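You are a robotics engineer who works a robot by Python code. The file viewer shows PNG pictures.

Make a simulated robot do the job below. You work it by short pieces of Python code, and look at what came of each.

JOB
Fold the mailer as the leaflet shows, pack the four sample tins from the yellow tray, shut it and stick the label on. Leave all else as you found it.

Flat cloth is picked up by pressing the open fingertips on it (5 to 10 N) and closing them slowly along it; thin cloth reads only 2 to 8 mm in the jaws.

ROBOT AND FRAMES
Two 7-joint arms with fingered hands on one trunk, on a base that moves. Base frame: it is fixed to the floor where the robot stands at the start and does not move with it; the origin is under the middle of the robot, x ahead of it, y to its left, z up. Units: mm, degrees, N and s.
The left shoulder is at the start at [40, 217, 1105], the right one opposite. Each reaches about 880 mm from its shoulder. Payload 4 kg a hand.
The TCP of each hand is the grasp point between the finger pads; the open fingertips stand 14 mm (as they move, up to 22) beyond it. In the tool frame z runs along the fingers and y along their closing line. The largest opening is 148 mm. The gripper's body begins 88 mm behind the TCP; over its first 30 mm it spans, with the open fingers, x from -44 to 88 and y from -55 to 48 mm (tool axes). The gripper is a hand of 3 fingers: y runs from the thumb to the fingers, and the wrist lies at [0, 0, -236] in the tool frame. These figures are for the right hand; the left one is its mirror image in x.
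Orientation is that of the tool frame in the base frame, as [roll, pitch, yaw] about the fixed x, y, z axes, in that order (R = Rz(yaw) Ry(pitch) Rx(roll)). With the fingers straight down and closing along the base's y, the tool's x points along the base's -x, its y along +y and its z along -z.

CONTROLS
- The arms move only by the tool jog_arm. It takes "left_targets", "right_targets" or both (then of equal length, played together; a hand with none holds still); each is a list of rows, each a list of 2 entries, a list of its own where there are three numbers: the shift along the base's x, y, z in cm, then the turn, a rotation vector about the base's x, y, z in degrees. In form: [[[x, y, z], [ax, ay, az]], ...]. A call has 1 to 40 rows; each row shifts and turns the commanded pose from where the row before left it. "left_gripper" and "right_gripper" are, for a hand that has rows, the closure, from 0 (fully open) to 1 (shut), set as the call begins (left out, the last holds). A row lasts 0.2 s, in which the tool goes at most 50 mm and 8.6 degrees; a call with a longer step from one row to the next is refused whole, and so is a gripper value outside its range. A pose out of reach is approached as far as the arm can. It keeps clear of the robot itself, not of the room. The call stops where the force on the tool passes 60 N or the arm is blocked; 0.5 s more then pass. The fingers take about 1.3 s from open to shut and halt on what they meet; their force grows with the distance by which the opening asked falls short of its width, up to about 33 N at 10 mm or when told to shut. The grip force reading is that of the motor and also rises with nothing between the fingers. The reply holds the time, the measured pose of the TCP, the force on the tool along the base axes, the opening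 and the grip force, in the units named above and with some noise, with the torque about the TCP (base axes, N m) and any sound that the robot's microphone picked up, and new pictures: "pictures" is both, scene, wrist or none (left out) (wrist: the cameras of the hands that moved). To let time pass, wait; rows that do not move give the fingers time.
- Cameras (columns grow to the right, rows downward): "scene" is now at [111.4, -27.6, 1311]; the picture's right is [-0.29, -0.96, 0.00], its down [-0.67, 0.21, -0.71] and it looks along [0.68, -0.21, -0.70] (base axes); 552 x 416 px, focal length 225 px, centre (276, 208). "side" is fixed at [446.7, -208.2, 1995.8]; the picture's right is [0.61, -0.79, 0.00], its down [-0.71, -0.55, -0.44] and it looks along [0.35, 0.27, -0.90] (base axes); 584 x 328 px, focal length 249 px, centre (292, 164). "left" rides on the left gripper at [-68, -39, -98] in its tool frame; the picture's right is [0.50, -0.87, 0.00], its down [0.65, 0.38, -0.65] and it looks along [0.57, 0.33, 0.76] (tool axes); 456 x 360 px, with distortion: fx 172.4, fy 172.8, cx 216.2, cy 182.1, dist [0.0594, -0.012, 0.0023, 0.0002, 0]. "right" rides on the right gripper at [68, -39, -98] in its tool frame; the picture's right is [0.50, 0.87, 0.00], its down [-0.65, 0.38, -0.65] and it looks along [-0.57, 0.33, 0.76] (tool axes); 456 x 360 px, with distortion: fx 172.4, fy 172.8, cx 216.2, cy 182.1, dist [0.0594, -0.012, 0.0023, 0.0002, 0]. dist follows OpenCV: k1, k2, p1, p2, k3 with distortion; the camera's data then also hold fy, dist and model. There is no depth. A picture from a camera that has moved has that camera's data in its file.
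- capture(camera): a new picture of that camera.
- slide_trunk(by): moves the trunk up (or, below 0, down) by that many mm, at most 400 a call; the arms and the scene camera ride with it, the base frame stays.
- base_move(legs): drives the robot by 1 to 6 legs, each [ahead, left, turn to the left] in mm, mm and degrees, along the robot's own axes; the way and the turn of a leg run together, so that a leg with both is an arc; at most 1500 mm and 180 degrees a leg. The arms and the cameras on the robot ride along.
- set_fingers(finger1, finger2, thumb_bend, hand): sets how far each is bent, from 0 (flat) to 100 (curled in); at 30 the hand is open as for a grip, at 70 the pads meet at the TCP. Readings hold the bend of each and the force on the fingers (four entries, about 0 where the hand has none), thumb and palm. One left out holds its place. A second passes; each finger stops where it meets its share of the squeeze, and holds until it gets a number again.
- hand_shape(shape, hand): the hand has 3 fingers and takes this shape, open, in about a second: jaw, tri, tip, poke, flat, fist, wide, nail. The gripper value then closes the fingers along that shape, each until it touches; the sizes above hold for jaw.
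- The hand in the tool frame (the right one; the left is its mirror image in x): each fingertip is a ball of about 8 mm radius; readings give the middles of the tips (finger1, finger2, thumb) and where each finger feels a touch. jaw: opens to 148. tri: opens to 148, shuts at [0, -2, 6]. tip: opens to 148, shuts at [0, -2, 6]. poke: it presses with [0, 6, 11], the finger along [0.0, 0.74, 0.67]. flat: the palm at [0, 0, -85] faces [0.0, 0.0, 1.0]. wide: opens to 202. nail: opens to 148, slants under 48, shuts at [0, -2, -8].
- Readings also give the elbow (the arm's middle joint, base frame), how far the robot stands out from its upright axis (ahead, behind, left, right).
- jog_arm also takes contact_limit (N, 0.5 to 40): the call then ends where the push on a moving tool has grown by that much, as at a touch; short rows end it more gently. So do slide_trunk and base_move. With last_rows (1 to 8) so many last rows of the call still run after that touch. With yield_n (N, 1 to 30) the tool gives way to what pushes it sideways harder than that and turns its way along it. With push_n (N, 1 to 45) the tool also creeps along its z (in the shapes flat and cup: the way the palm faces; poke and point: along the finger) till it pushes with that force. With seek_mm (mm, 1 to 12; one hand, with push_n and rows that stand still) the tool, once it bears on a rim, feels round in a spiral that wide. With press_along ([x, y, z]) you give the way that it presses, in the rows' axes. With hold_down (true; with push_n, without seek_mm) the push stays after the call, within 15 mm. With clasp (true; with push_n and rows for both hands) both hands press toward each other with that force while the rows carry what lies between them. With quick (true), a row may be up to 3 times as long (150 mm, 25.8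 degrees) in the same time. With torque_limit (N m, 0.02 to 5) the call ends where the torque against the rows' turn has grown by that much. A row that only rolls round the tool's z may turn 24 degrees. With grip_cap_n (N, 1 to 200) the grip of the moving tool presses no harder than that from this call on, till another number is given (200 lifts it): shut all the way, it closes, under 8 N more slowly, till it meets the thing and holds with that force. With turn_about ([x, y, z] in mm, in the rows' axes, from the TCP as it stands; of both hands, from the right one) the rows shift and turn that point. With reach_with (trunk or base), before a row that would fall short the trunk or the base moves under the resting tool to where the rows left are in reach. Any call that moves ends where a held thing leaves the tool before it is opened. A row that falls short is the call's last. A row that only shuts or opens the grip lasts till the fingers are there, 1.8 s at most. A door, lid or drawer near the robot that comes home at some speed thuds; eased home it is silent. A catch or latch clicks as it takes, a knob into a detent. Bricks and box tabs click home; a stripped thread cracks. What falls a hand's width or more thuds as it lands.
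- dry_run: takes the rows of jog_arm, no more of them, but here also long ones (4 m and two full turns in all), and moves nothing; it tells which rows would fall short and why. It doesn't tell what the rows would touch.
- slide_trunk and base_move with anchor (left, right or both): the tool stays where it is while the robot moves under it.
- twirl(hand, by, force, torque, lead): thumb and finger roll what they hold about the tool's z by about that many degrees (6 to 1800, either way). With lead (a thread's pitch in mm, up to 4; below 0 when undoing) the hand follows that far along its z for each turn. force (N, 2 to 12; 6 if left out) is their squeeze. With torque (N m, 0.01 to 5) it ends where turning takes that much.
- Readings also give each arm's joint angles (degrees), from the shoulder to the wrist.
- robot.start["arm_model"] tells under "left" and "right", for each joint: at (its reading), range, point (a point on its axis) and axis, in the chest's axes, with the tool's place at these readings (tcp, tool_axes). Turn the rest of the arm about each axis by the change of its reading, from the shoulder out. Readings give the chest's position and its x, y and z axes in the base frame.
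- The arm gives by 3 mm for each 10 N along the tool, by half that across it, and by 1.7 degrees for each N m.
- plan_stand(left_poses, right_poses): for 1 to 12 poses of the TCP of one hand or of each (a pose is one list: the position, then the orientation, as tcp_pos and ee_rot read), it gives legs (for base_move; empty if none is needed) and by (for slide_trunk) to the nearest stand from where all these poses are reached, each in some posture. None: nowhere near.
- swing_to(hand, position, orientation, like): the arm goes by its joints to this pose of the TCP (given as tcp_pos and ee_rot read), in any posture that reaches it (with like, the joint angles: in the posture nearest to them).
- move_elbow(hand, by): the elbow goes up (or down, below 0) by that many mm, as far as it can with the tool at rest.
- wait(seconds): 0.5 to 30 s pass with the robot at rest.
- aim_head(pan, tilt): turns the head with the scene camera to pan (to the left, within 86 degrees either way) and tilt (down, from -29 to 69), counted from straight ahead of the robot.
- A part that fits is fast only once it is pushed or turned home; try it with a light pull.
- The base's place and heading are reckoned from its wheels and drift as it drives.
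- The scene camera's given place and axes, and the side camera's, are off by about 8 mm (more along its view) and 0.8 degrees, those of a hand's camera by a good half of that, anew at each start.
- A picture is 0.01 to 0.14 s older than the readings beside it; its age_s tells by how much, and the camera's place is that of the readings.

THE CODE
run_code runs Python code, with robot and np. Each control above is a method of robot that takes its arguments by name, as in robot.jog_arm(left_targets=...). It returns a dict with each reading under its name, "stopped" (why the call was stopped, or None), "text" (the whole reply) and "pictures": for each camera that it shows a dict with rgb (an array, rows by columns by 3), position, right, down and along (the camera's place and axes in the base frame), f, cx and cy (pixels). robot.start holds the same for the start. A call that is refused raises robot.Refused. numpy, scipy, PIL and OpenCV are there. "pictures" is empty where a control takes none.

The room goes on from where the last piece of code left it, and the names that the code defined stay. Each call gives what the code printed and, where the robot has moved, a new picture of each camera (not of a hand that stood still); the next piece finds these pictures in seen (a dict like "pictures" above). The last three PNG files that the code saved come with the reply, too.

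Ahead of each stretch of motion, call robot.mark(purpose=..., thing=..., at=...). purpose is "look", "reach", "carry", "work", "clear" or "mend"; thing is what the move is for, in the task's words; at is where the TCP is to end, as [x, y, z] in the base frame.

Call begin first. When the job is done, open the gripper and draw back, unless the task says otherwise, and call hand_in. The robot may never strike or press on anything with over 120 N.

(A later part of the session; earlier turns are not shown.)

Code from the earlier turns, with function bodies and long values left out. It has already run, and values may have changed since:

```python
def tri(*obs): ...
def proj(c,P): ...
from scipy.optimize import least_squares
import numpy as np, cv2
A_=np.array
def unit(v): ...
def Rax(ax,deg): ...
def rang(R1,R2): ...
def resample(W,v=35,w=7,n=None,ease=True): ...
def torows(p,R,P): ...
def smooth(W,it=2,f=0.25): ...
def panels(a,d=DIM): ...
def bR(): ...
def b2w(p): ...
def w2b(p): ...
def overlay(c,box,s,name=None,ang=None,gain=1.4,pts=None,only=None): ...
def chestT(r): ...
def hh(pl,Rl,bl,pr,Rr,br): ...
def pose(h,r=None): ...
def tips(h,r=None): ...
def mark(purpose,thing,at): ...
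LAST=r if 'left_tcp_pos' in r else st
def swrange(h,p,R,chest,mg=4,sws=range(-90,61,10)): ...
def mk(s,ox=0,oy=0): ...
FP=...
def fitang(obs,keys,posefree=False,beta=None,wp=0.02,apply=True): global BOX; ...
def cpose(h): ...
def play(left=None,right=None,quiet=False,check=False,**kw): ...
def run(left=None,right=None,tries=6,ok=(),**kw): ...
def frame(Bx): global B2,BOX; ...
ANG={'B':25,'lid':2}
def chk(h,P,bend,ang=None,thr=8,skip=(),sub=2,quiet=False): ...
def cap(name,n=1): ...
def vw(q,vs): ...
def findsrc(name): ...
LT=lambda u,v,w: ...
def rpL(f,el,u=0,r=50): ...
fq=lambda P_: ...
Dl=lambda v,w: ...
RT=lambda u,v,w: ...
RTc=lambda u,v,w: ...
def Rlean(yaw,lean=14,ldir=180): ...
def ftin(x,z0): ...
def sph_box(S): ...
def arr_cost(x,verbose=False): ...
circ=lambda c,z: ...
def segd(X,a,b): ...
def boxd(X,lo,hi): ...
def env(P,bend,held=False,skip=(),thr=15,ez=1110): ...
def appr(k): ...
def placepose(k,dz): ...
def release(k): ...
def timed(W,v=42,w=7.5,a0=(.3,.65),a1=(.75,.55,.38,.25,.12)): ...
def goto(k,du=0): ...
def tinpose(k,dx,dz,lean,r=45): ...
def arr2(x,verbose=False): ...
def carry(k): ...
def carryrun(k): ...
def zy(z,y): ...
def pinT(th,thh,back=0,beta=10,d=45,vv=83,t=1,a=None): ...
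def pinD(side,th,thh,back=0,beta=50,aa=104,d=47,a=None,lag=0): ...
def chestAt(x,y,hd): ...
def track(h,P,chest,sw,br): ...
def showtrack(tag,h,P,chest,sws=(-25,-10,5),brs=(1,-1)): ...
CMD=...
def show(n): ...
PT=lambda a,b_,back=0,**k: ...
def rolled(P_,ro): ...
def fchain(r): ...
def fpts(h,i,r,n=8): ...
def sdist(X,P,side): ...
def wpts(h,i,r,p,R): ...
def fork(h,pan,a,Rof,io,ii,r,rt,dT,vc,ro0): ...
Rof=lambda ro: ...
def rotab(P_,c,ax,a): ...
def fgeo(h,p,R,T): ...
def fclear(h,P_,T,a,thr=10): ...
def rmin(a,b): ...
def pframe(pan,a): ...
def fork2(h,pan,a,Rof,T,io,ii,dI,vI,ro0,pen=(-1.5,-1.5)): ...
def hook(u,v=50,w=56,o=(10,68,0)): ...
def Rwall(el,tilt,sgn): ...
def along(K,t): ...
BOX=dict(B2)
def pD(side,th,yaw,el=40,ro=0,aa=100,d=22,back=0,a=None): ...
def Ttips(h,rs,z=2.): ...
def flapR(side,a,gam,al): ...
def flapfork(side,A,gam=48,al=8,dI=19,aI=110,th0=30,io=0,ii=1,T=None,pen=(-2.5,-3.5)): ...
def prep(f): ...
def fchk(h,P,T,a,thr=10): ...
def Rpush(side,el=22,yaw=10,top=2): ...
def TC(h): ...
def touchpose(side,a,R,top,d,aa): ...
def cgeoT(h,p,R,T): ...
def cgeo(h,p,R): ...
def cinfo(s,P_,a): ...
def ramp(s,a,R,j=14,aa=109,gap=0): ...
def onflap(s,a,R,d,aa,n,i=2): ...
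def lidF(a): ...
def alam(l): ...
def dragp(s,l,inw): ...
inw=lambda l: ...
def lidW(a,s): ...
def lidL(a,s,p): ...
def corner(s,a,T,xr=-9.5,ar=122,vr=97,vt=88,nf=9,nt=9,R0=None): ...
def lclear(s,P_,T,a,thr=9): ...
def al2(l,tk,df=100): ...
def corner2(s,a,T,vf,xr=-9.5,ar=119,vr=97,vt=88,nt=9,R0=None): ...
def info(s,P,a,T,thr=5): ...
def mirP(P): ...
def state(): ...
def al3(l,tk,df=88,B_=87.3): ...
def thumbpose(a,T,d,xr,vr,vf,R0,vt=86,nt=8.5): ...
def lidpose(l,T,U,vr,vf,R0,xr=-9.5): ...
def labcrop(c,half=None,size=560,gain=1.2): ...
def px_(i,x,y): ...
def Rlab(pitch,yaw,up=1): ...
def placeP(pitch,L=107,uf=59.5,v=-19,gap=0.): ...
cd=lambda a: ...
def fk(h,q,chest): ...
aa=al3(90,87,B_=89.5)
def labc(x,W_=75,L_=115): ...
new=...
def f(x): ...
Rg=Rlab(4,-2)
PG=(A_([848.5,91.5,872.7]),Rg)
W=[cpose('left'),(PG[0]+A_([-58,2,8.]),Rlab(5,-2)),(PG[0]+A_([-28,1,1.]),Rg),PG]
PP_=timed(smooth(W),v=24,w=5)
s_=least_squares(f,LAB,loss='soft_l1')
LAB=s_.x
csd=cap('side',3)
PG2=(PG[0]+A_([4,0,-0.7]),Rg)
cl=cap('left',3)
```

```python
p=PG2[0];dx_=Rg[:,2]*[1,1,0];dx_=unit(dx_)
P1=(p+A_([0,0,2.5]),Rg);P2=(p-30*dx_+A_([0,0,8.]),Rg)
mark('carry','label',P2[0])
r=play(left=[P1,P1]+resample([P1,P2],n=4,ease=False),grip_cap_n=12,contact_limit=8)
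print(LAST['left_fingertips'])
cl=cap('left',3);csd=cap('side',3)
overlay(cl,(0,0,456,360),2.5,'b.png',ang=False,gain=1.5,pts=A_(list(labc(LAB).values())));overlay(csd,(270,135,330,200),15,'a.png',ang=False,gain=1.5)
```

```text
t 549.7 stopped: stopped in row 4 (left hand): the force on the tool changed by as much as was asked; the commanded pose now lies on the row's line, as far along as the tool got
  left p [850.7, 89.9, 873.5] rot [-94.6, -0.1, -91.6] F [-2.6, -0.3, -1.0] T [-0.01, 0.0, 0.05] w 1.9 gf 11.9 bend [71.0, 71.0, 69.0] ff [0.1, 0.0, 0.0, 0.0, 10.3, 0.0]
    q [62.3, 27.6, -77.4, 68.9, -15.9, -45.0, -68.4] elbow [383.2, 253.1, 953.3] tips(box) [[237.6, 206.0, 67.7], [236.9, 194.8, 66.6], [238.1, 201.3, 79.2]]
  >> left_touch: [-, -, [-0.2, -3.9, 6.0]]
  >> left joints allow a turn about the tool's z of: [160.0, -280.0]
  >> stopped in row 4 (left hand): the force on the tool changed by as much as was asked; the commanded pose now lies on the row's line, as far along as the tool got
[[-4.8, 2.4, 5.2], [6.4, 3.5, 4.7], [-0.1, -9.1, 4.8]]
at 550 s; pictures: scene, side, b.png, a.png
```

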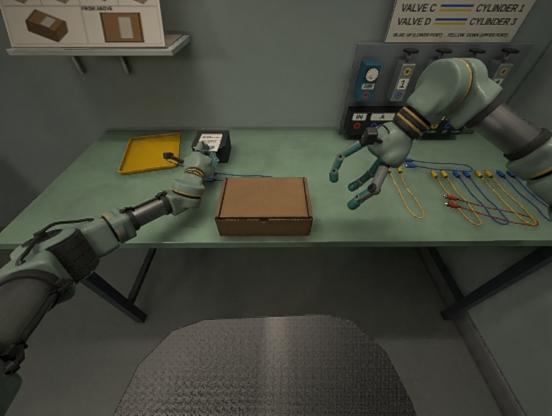

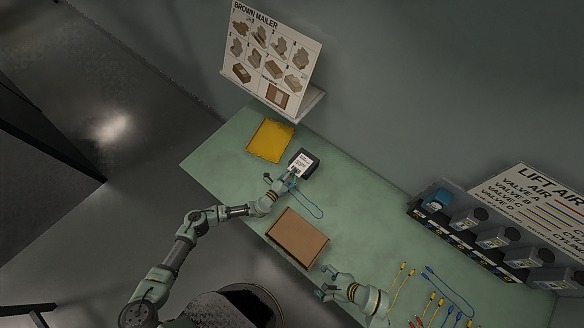

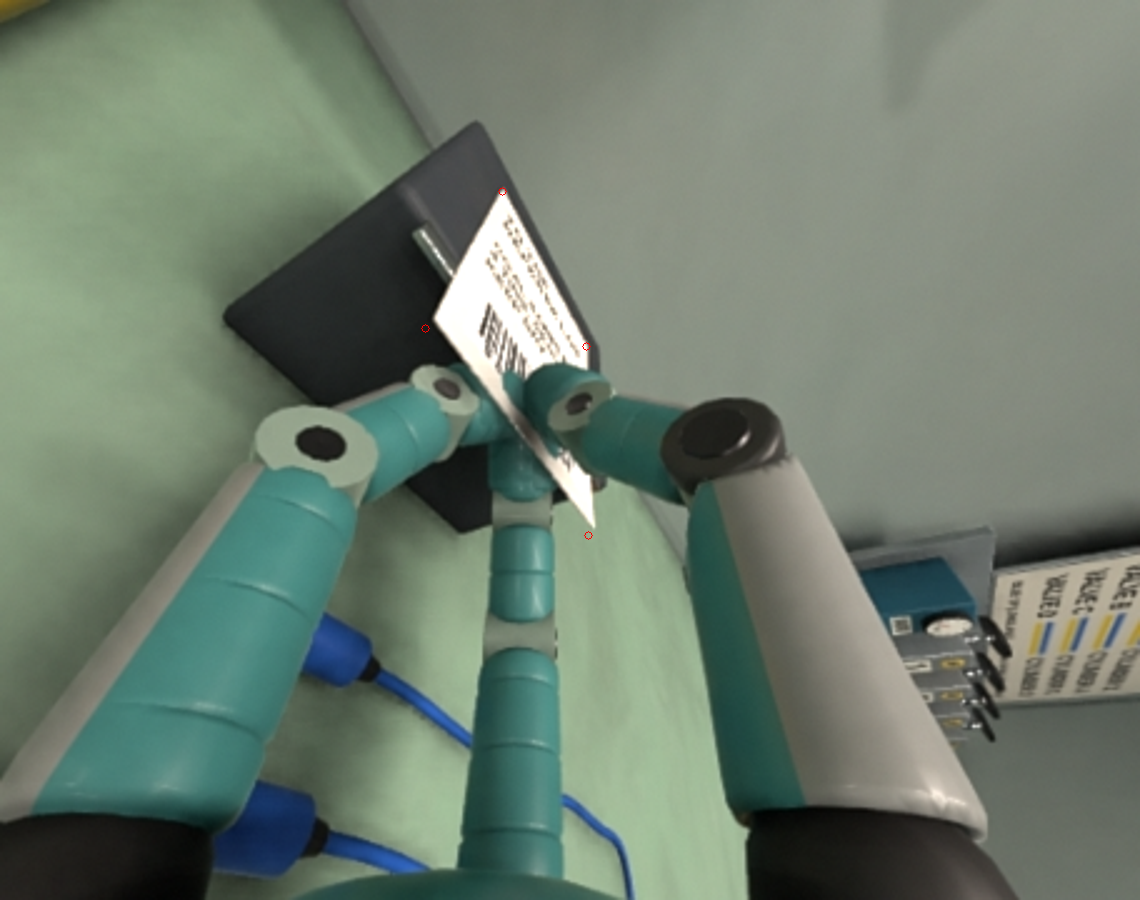

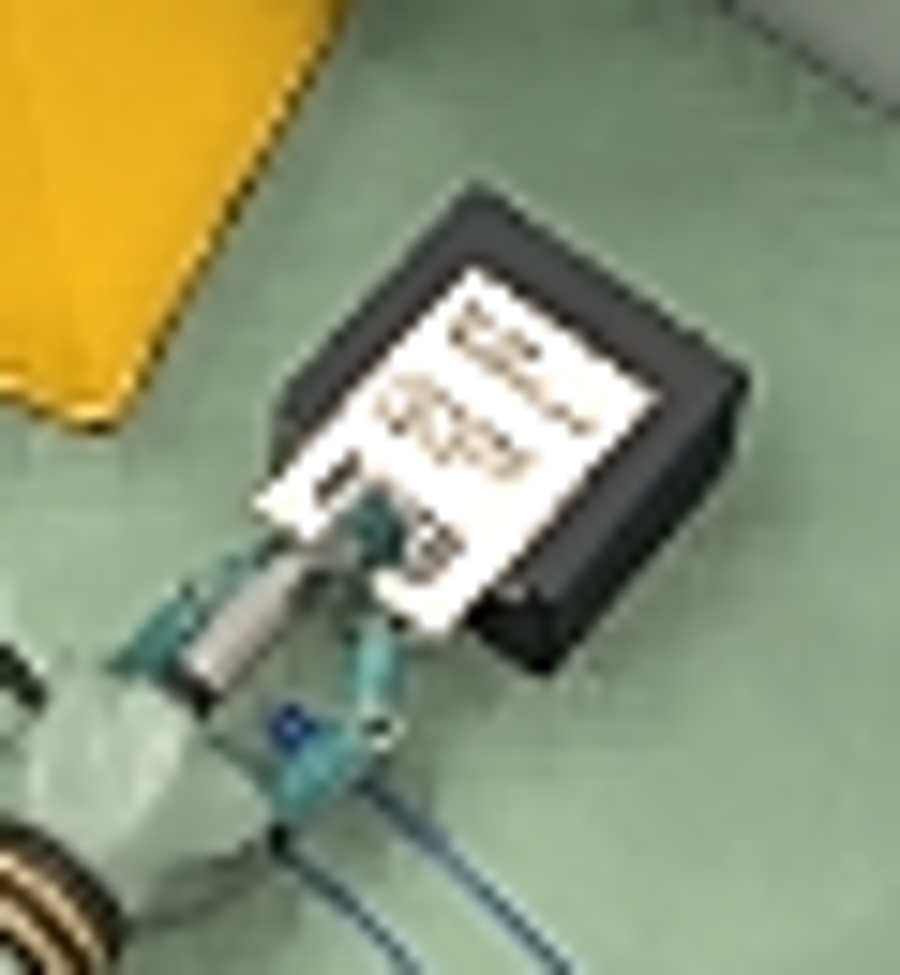

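```python
p,R=pose('left');far=A_([958.5,88,874.5]);ax=R[:,0]*-1
PP_=[(far+Rax(ax,a)@(p-far),Rax(ax,a)@R) for a in (1.5,3.5,6,9,12)]
print([q[0].round(1) for q in PP_],PP_[-1][1][:,2])
assert PP_[-1][0][2]>p[2]
mark('carry','label',PP_[-1][0]);CMD['left']=None
r=play(left=PP_,contact_limit=6)
print(LAST['left_fingertips'])
cl=cap('left',3);csd=cap('side',3)
overlay(cl,(0,0,456,360),2.5,'b.png',ang=False,gain=1.5,pts=A_(list(labc(LAB).values())));overlay(csd,(270,135,330,200),15,'a.png',ang=False,gain=1.5)
```

```text
[array([850.7,  89.9, 876.3]), array([850.8,  89.9, 880.1]), array([851.2,  89.9, 884.8]), array([851.9,  89.9, 890.4]), array([852.8,  89.9, 895.9])] [ 1.  -0.  -0.3]
t 551.6 stopped: None
  left p [852.1, 92.1, 896.1] rot [-106.3, -0.2, -91.8] F [0.2, 0.0, 0.6] T [0.01, 0.01, 0.01] w 1.8 gf 11.5 bend [71.0, 71.0, 69.0] ff [0.0, 0.1, 0.0, 0.1, 10.1, 0.0]
    q [72.9, 29.9, -84.4, 73.2, 15.5, -48.5, -84.5] elbow [403.2, 268.2, 1008.3] tips(box) [[238.3, 208.2, 89.3], [237.4, 197.0, 88.4], [241.1, 203.5, 100.5]]
  >> left_touch: [-, -, [0.7, -4.1, 5.3]]
  >> left joints allow a turn about the tool's z of: [140.0, -260.0]
   cmd-meas left [ 0.7 -2.2 -0.2] 0.4
[[-4.8, 2.4, 5.2], [6.4, 3.5, 4.7], [-0.1, -9.1, 4.8]]
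at 552 s; pictures: scene, left, side, b.png, a.png
```

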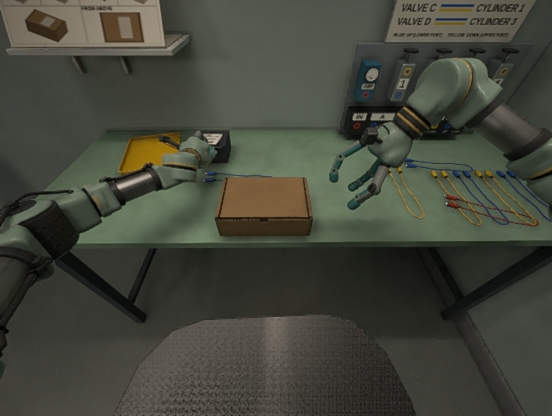

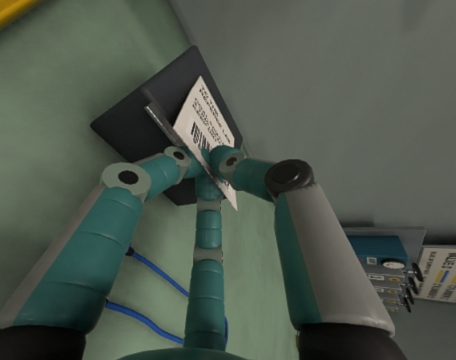

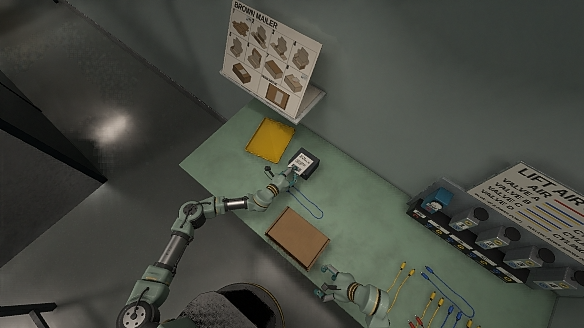

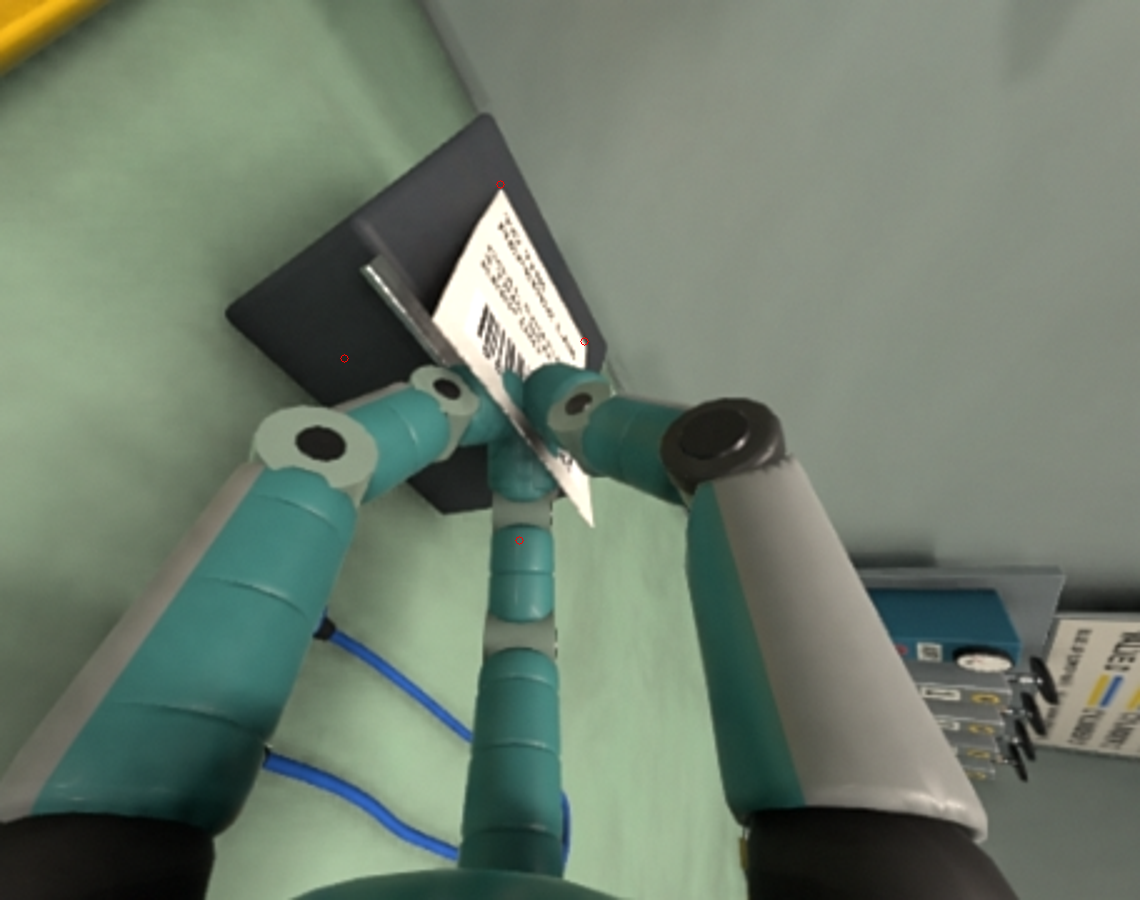

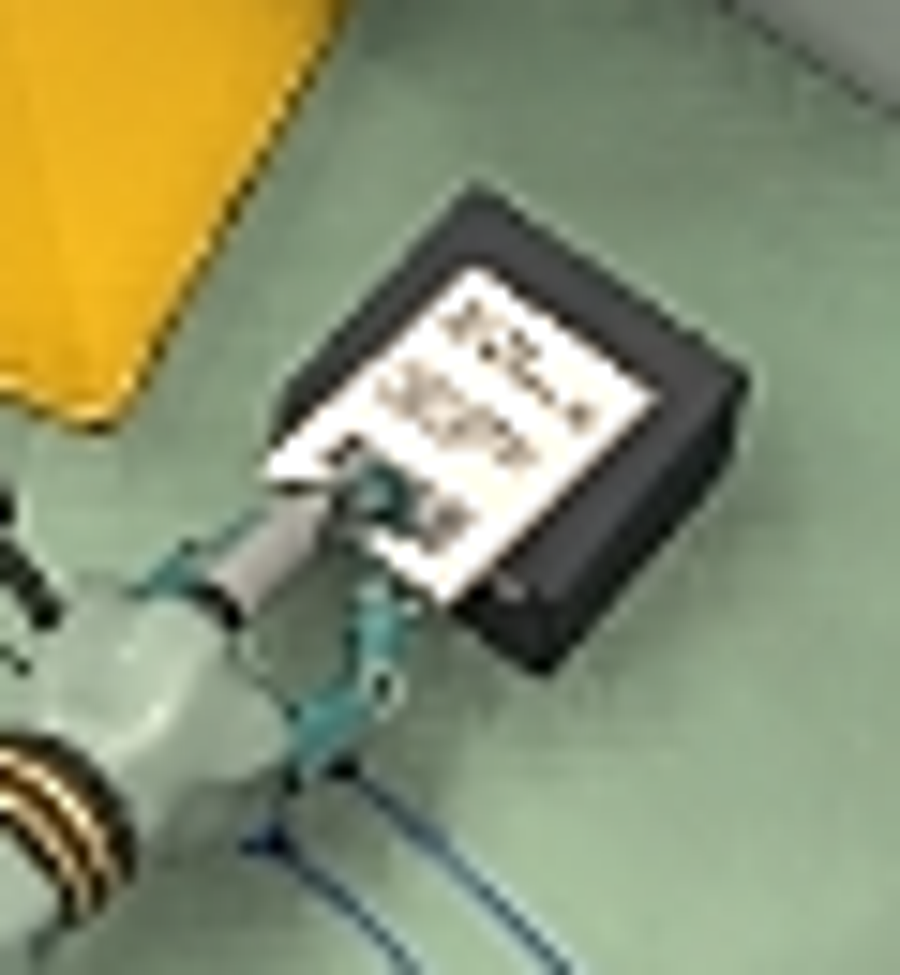

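```python
p,R=cpose('left')
Pe=(p+A_([8,0,52.]),Rlab(24,-2))
mark('carry','label',Pe[0])
r=play(left=resample([(p,R),Pe],n=7,ease=False),contact_limit=6)
print(LAST['left_fingertips'])
cl=cap('left',3);csd=cap('side',3);cs=cap('scene',3)
overlay(cl,(0,0,456,360),2.5,'b.png',ang=False,gain=1.5,pts=A_(list(labc(LAB).values())));overlay(csd,(270,135,330,200),15,'a.png',ang=False,gain=1.5)
```

```text
t 554.3 stopped: None
  left p [862.9, 90.1, 947.9] rot [-113.7, -0.1, -92.3] F [-0.4, -0.6, 0.0] T [-0.01, -0.02, -0.01] w 1.8 gf 12.1 bend [71.0, 71.0, 69.0] ff [0.0, 0.1, 0.1, 0.1, 10.2, 0.1]
    q [84.0, 29.7, -89.4, 71.8, 39.6, -50.2, -97.4] elbow [415.4, 264.4, 1068.2] tips(box) [[248.7, 206.4, 140.6], [247.6, 195.2, 139.8], [252.8, 201.6, 151.3]]
  >> left_touch: [-, -, [-0.4, -2.8, 5.7]]
  >> left joints allow a turn about the tool's z of: [120.0, -340.0]
   cmd-meas left [-2.1 -0.2  0. ] 0.4
[[-4.8, 2.4, 5.2], [6.4, 3.5, 4.7], [-0.1, -9.1, 4.8]]
at 554 s; pictures: scene, left, side, b.png, a.png
```

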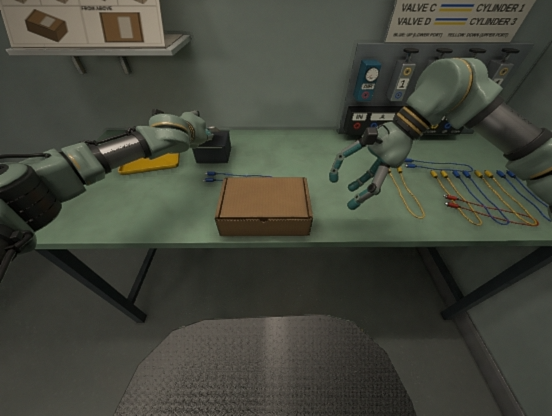

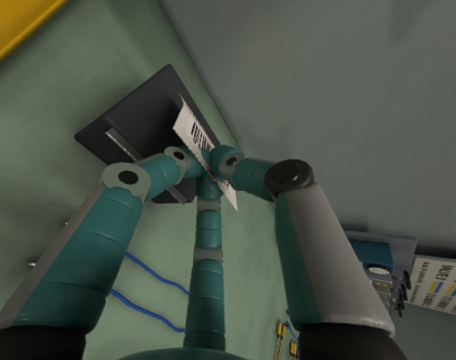

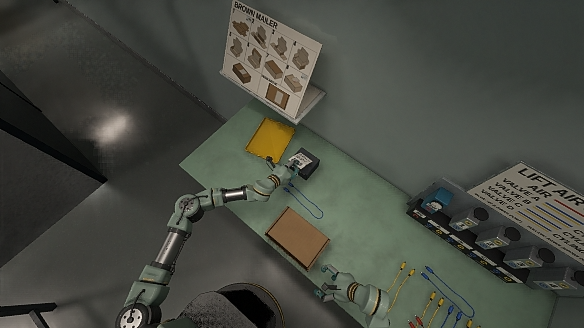

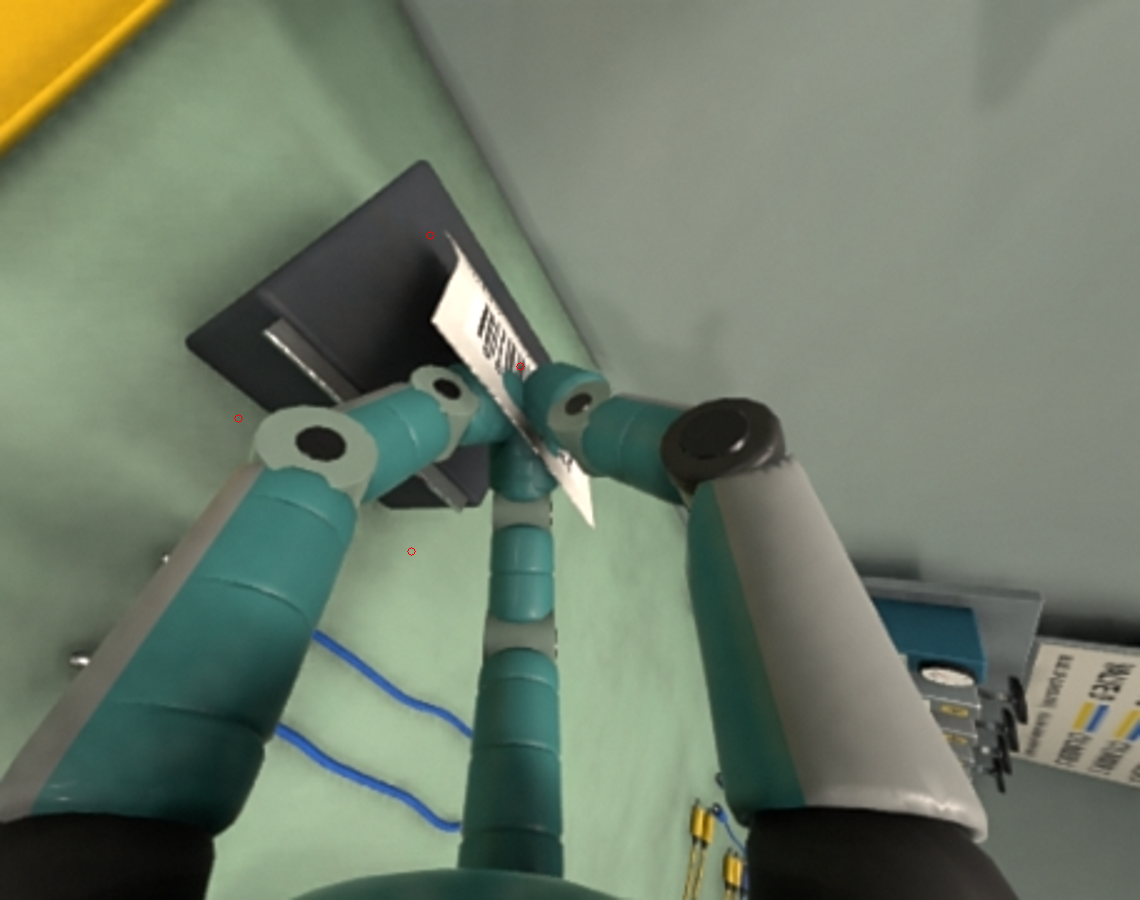

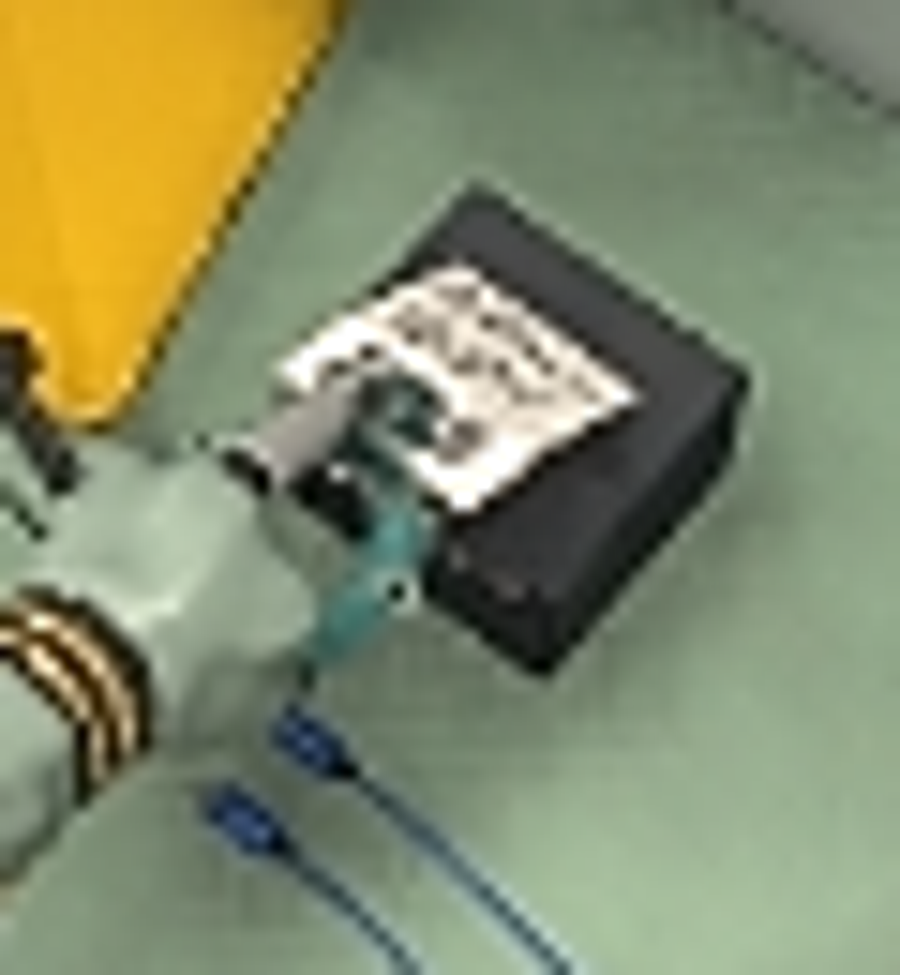

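```python
msd=mk(15,270,135);C0=labc(LAB)
offs=np.mean([proj(csd,C0[k][None])[0]-msd(*q) for k,q in (('FL',(478,263)),('FR',(657,397)),('NR',(437,630)))],0);print('side offset px',offs)
p,R=pose('left')
for k,ql,qs in (('FL',(445,231),(457,263)),('NL',(432,321),(275,375)),('NR',(594,527),(468,512))):
    X,e=tri((cl,*mk(2.5)(*ql)),(csd,*(A_(msd(*qs))+offs)));print(k,X.round(1),e,'tool',(R.T@(X-p)).round(1))
overlay(cl,(150,70,260,220),7,'b.png',ang=False,gain=1.6)
cr=cap('right',3);overlay(cr,(0,0,456,360),2.5,'c.png',ang=aa,gain=1.3,only=('lid','F'))
overlay(cs,(130,90,350,260),5,'a.png',ang=False,gain=1.5)
```

```text
side offset px [-0.7 -0.1]
FL [948.  126.2 893.2] [0.2, 0.2] tool [-39.6  16.4  98.5]
NL [854.7 130.3 955.4] [1.3, 1.3] tool [-39.8  -3.  -12. ]
NR [853.8  54.3 953.6] [1.4, 1.4] tool [36.1 -2.1 -9.3]
at 554 s; pictures: b.png, c.png, a.png
```

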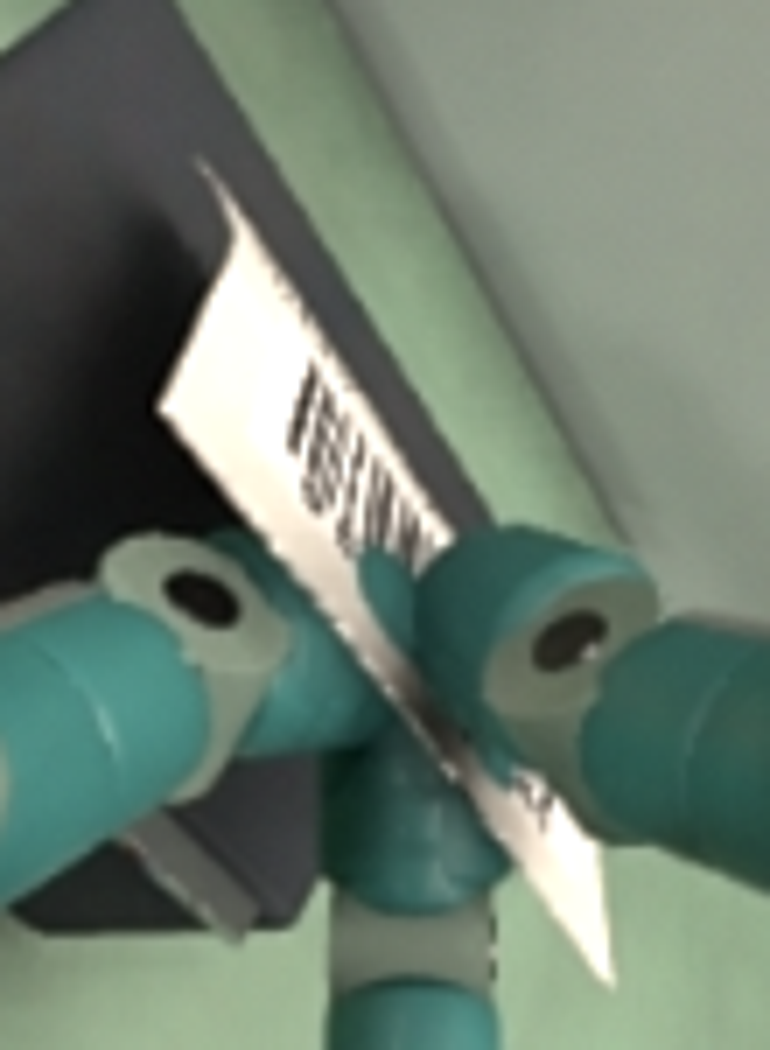

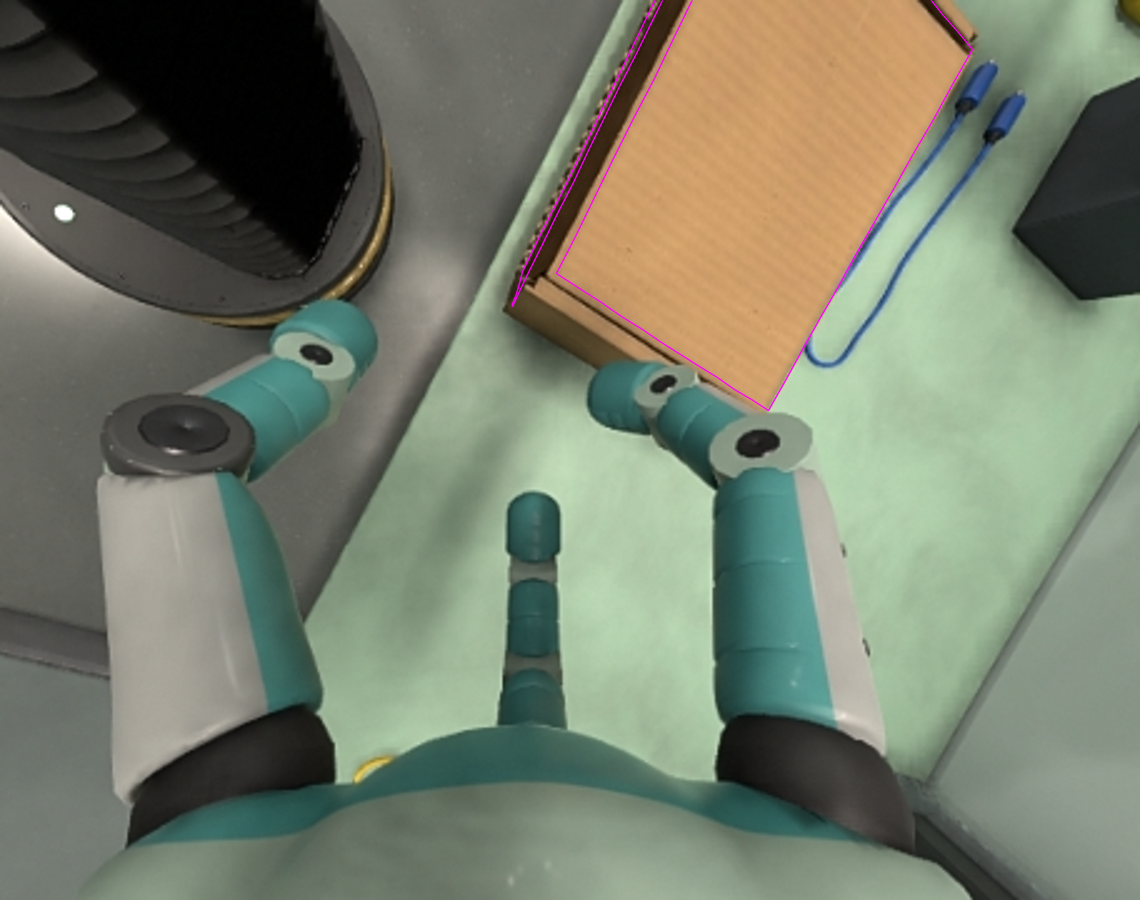

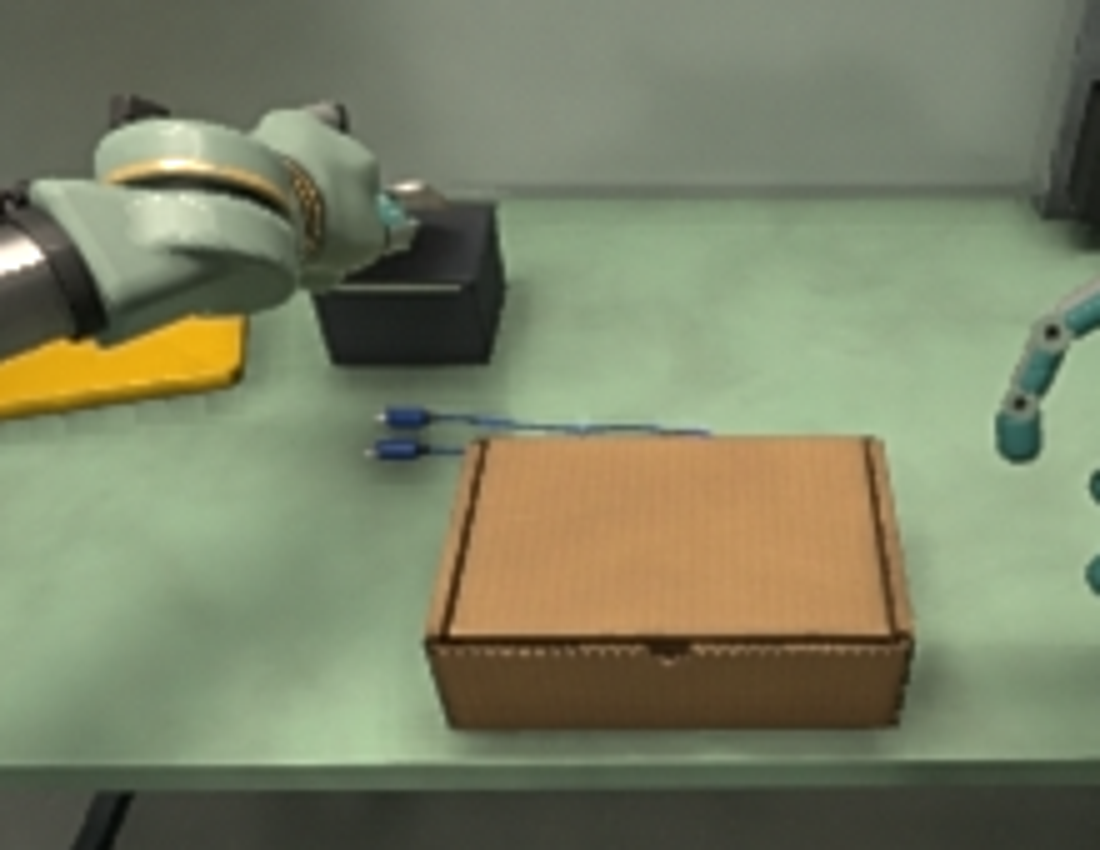

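```python
FP['Lr_L']=('lid',(151.5,109));FP['Lr_R']=('lid',(151.5,-109));ANG.update(B=90,lid=91,F=83)
obs=[(cs,mk(5,130,90),{'Lf_L':(446,636),'Lf_R':(896,630),'Lr_L':(489,438),'Lr_R':(862,437),'C_FL':(450,728),'C_FR':(900,722),'N':(668,658)}),
(cr,mk(2.5),{'Lf_R':(551,274),'Lr_L':(972,47),'C_FR':(504,307)})]
x=fitang(obs,['F'],posefree=True);print(BOX);frame(BOX)
print('lid corners',b2w(panels(ANG)['lid']).round(1))
def labpose(pitch,u,w,v=-19.):
    R=Rlab(pitch,BOX['yaw']);return b2w(A_([u,v-2,w])),R
HOV=labpose(22,59.5-85.2,75.8+52+16);LAND=labpose(22,59.5-85.2,75.8+52);LOW=labpose(20,59.5-98,75.8+31)
p,R=cpose('left')
W=[(p,R),(p+A_([-70,-10,22.]),Rlab(23,-2)),(HOV[0]+A_([35,45,24.]),HOV[1]),HOV]
PC=timed(smooth(W),v=36,w=6);print(len(PC))
showtrack('carry','left',[(p,R)]+PC+[LAND,LOW],chestT(LAST),sws=(-25,-10,5,20),brs=(-1,))
d=robot.dry_run(left_targets=torows(p,R,PC+[LAND,LOW]));print(d['text'].split('\n')[0])
TLs=Ttips('left',[10,10,10],5.);print(fclear('left',LOW,TLs,ANG,15),fclear('left',LOW,Ttips('left',[23]*3,6.),ANG,15))
def Rtack(tilt,roll):
    z=unit(bR()@A_([0,np.sin(np.radians(tilt)),-np.cos(np.radians(tilt))]));y=bR()[:,0];R=zy(z,y);return R@Rax([0,0,1],roll)
TK=(b2w(A_([36,-19,75.8+14])),Rtack(0,60));RW=(TK[0]+A_([0,-95,50.]),Rtack(8,55))
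print(swrange('right',*TK,chestT(LAST)),hh(*LOW,[68]*3,*TK,[65]*3),hh(*HOV,[68]*3,*RW,[65]*3),rang(RW[1],pose('right')[1]))
print([w2b(TK[0]+TK[1]@A_(t)).round(0).tolist() for t in Ttips('right',[16]*3,6.)])
```

```text
{'F': 85.3} dpose [-0.4 -0.1 -0.2  0. ] rms 0.89
{'c': array([ 613.6, -106.5,  803. ]), 'yaw': np.float64(-1.3348023312839952)}
lid corners [[ 687.4 -217.3  877.5]
 [ 540.4 -213.9  874.9]
 [ 545.5    4.1  874.9]
 [ 692.5    0.7  877.5]]
15
carry -  | m  19 j6 q5   37>  46 q6  -59>-142 q7 -114> -46 | m  18 j6 q5   39>  58 q6  -54>-145 q7 -104> -28 | m  21 j4 q5   40>  66 q6  -49>-142 q7  -93> -15 | m  21 j4 q5   40>  69 q6  -43>-135 q7  -81>  -6
every row is in reach
{'F:f0': (11.8, 8), 'F:f1': (11.8, 8)} {'F:f0': (10.3, 8), 'lid:f0': (12.4, 23), 'F:f1': (10.3, 8), 'lid:f1': (12.4, 23)}
+ ....655########3  - ....77#########5 [101, 4, -108, 58, -102, 98, -98] [97, 5, -98, 58, 133, -105, 146] (37, 'tip2', 'f1.1') (56, 'f2.2', 'f2.1') 61.429071981839506
[[52.0, -19.0, 84.0], [28.0, -33.0, 84.0], [28.0, -5.0, 84.0]]
at 554 s; pictures: scene, side
```

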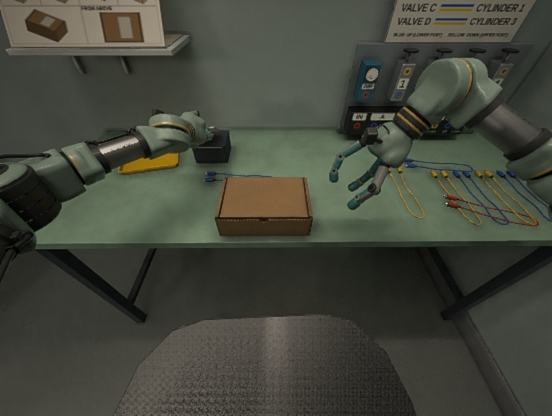

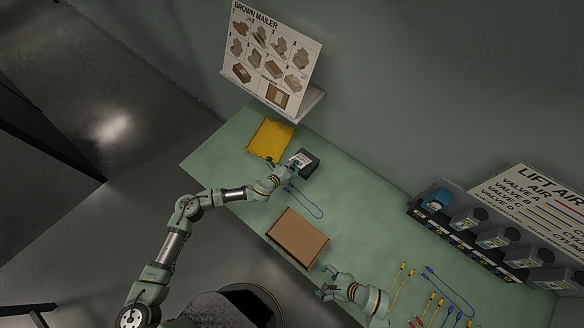

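```python
PRw=resample([pose('right'),RW],n=len(PC));CMD['right']=None
print(min(hh(*a,[68]*3,*b,[62]*3) for a,b in zip(PC,PRw)))
mark('carry','label',HOV[0])
r=run(left=PC,right=PRw,check=True,right_gripper=0.885,tries=1)
print(LAST['left_fingertips'],LAST['right_fingertips'])
cl=cap('left',3);csd=cap('side',3);cs=cap('scene',3);cr=cap('right',3)
TGT=b2w(A_([[-55.5,18.5,75.8],[-55.5,-56.5,75.8],[59.5,-56.5,75.8],[59.5,18.5,75.8]]))
overlay(cl,(0,0,456,360),2.5,'b.png',gain=1.5,pts=TGT,only=('lid',));overlay(cr,(0,0,456,360),2.5,'c.png',gain=1.2,pts=TGT,only=('lid',))
overlay(csd,(255,190,345,280),11,'a.png',gain=1.5,pts=TGT,only=('lid',))
```

```text
(55, 'f2.2', 'f2.1')
t 557.8 stopped: None
  left p [588.3, -125.0, 946.5] rot [-111.9, -0.4, -91.6] F [0.0, -0.2, -0.1] T [-0.01, -0.01, 0.01] w 1.8 gf 11.9 bend [71.0, 71.0, 69.0] ff [0.0, 0.0, 0.1, 0.0, 10.0, 0.1]
    q [69.9, 10.5, -82.6, 123.4, 61.3, -145.4, -38.2] elbow [427.1, 145.2, 979.9] tips(box) [[-21.0, -14.3, 139.3], [-21.9, -25.5, 138.5], [-17.1, -18.9, 150.2]]
  right p [648.3, -221.6, 942.9] rot [-173.4, -4.4, 33.4] F [-1.4, 0.1, -0.3] T [-0.05, 0.03, -0.01] w 16.9 gf 0.0 bend [65.0, 65.0, 66.0] ff [0.0, 0.0, 0.1, 0.1, 0.0, 0.1]
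    q [92.9, 22.0, -79.5, 69.1, -126.1, 117.7, -115.3] elbow [434.0, -433.8, 1123.2] tips(box) [[52.6, -111.5, 134.0], [30.5, -128.4, 132.3], [27.2, -99.3, 134.9]]
  >> left_touch: [-, -, [-0.2, -3.0, 4.7]]
  >> left joints allow a turn about the tool's z of: [180.0, -160.0]
  >> right joints allow a turn about the tool's z of: [300.0, -60.0]
   cmd-meas left [-0.8 -1.9  0.3] 0.5
   cmd-meas right [ 0.9  0.2 -0.1] 0.2
[[-4.8, 2.4, 5.2], [6.4, 3.5, 4.7], [-0.1, -9.1, 4.8]] [[13.6, 7.2, 6.2], [-14.2, 8.5, 5.6], [-0.2, -17.4, 7.0]]
at 558 s; pictures: scene, right, left, side, b.png, c.png, a.png
```

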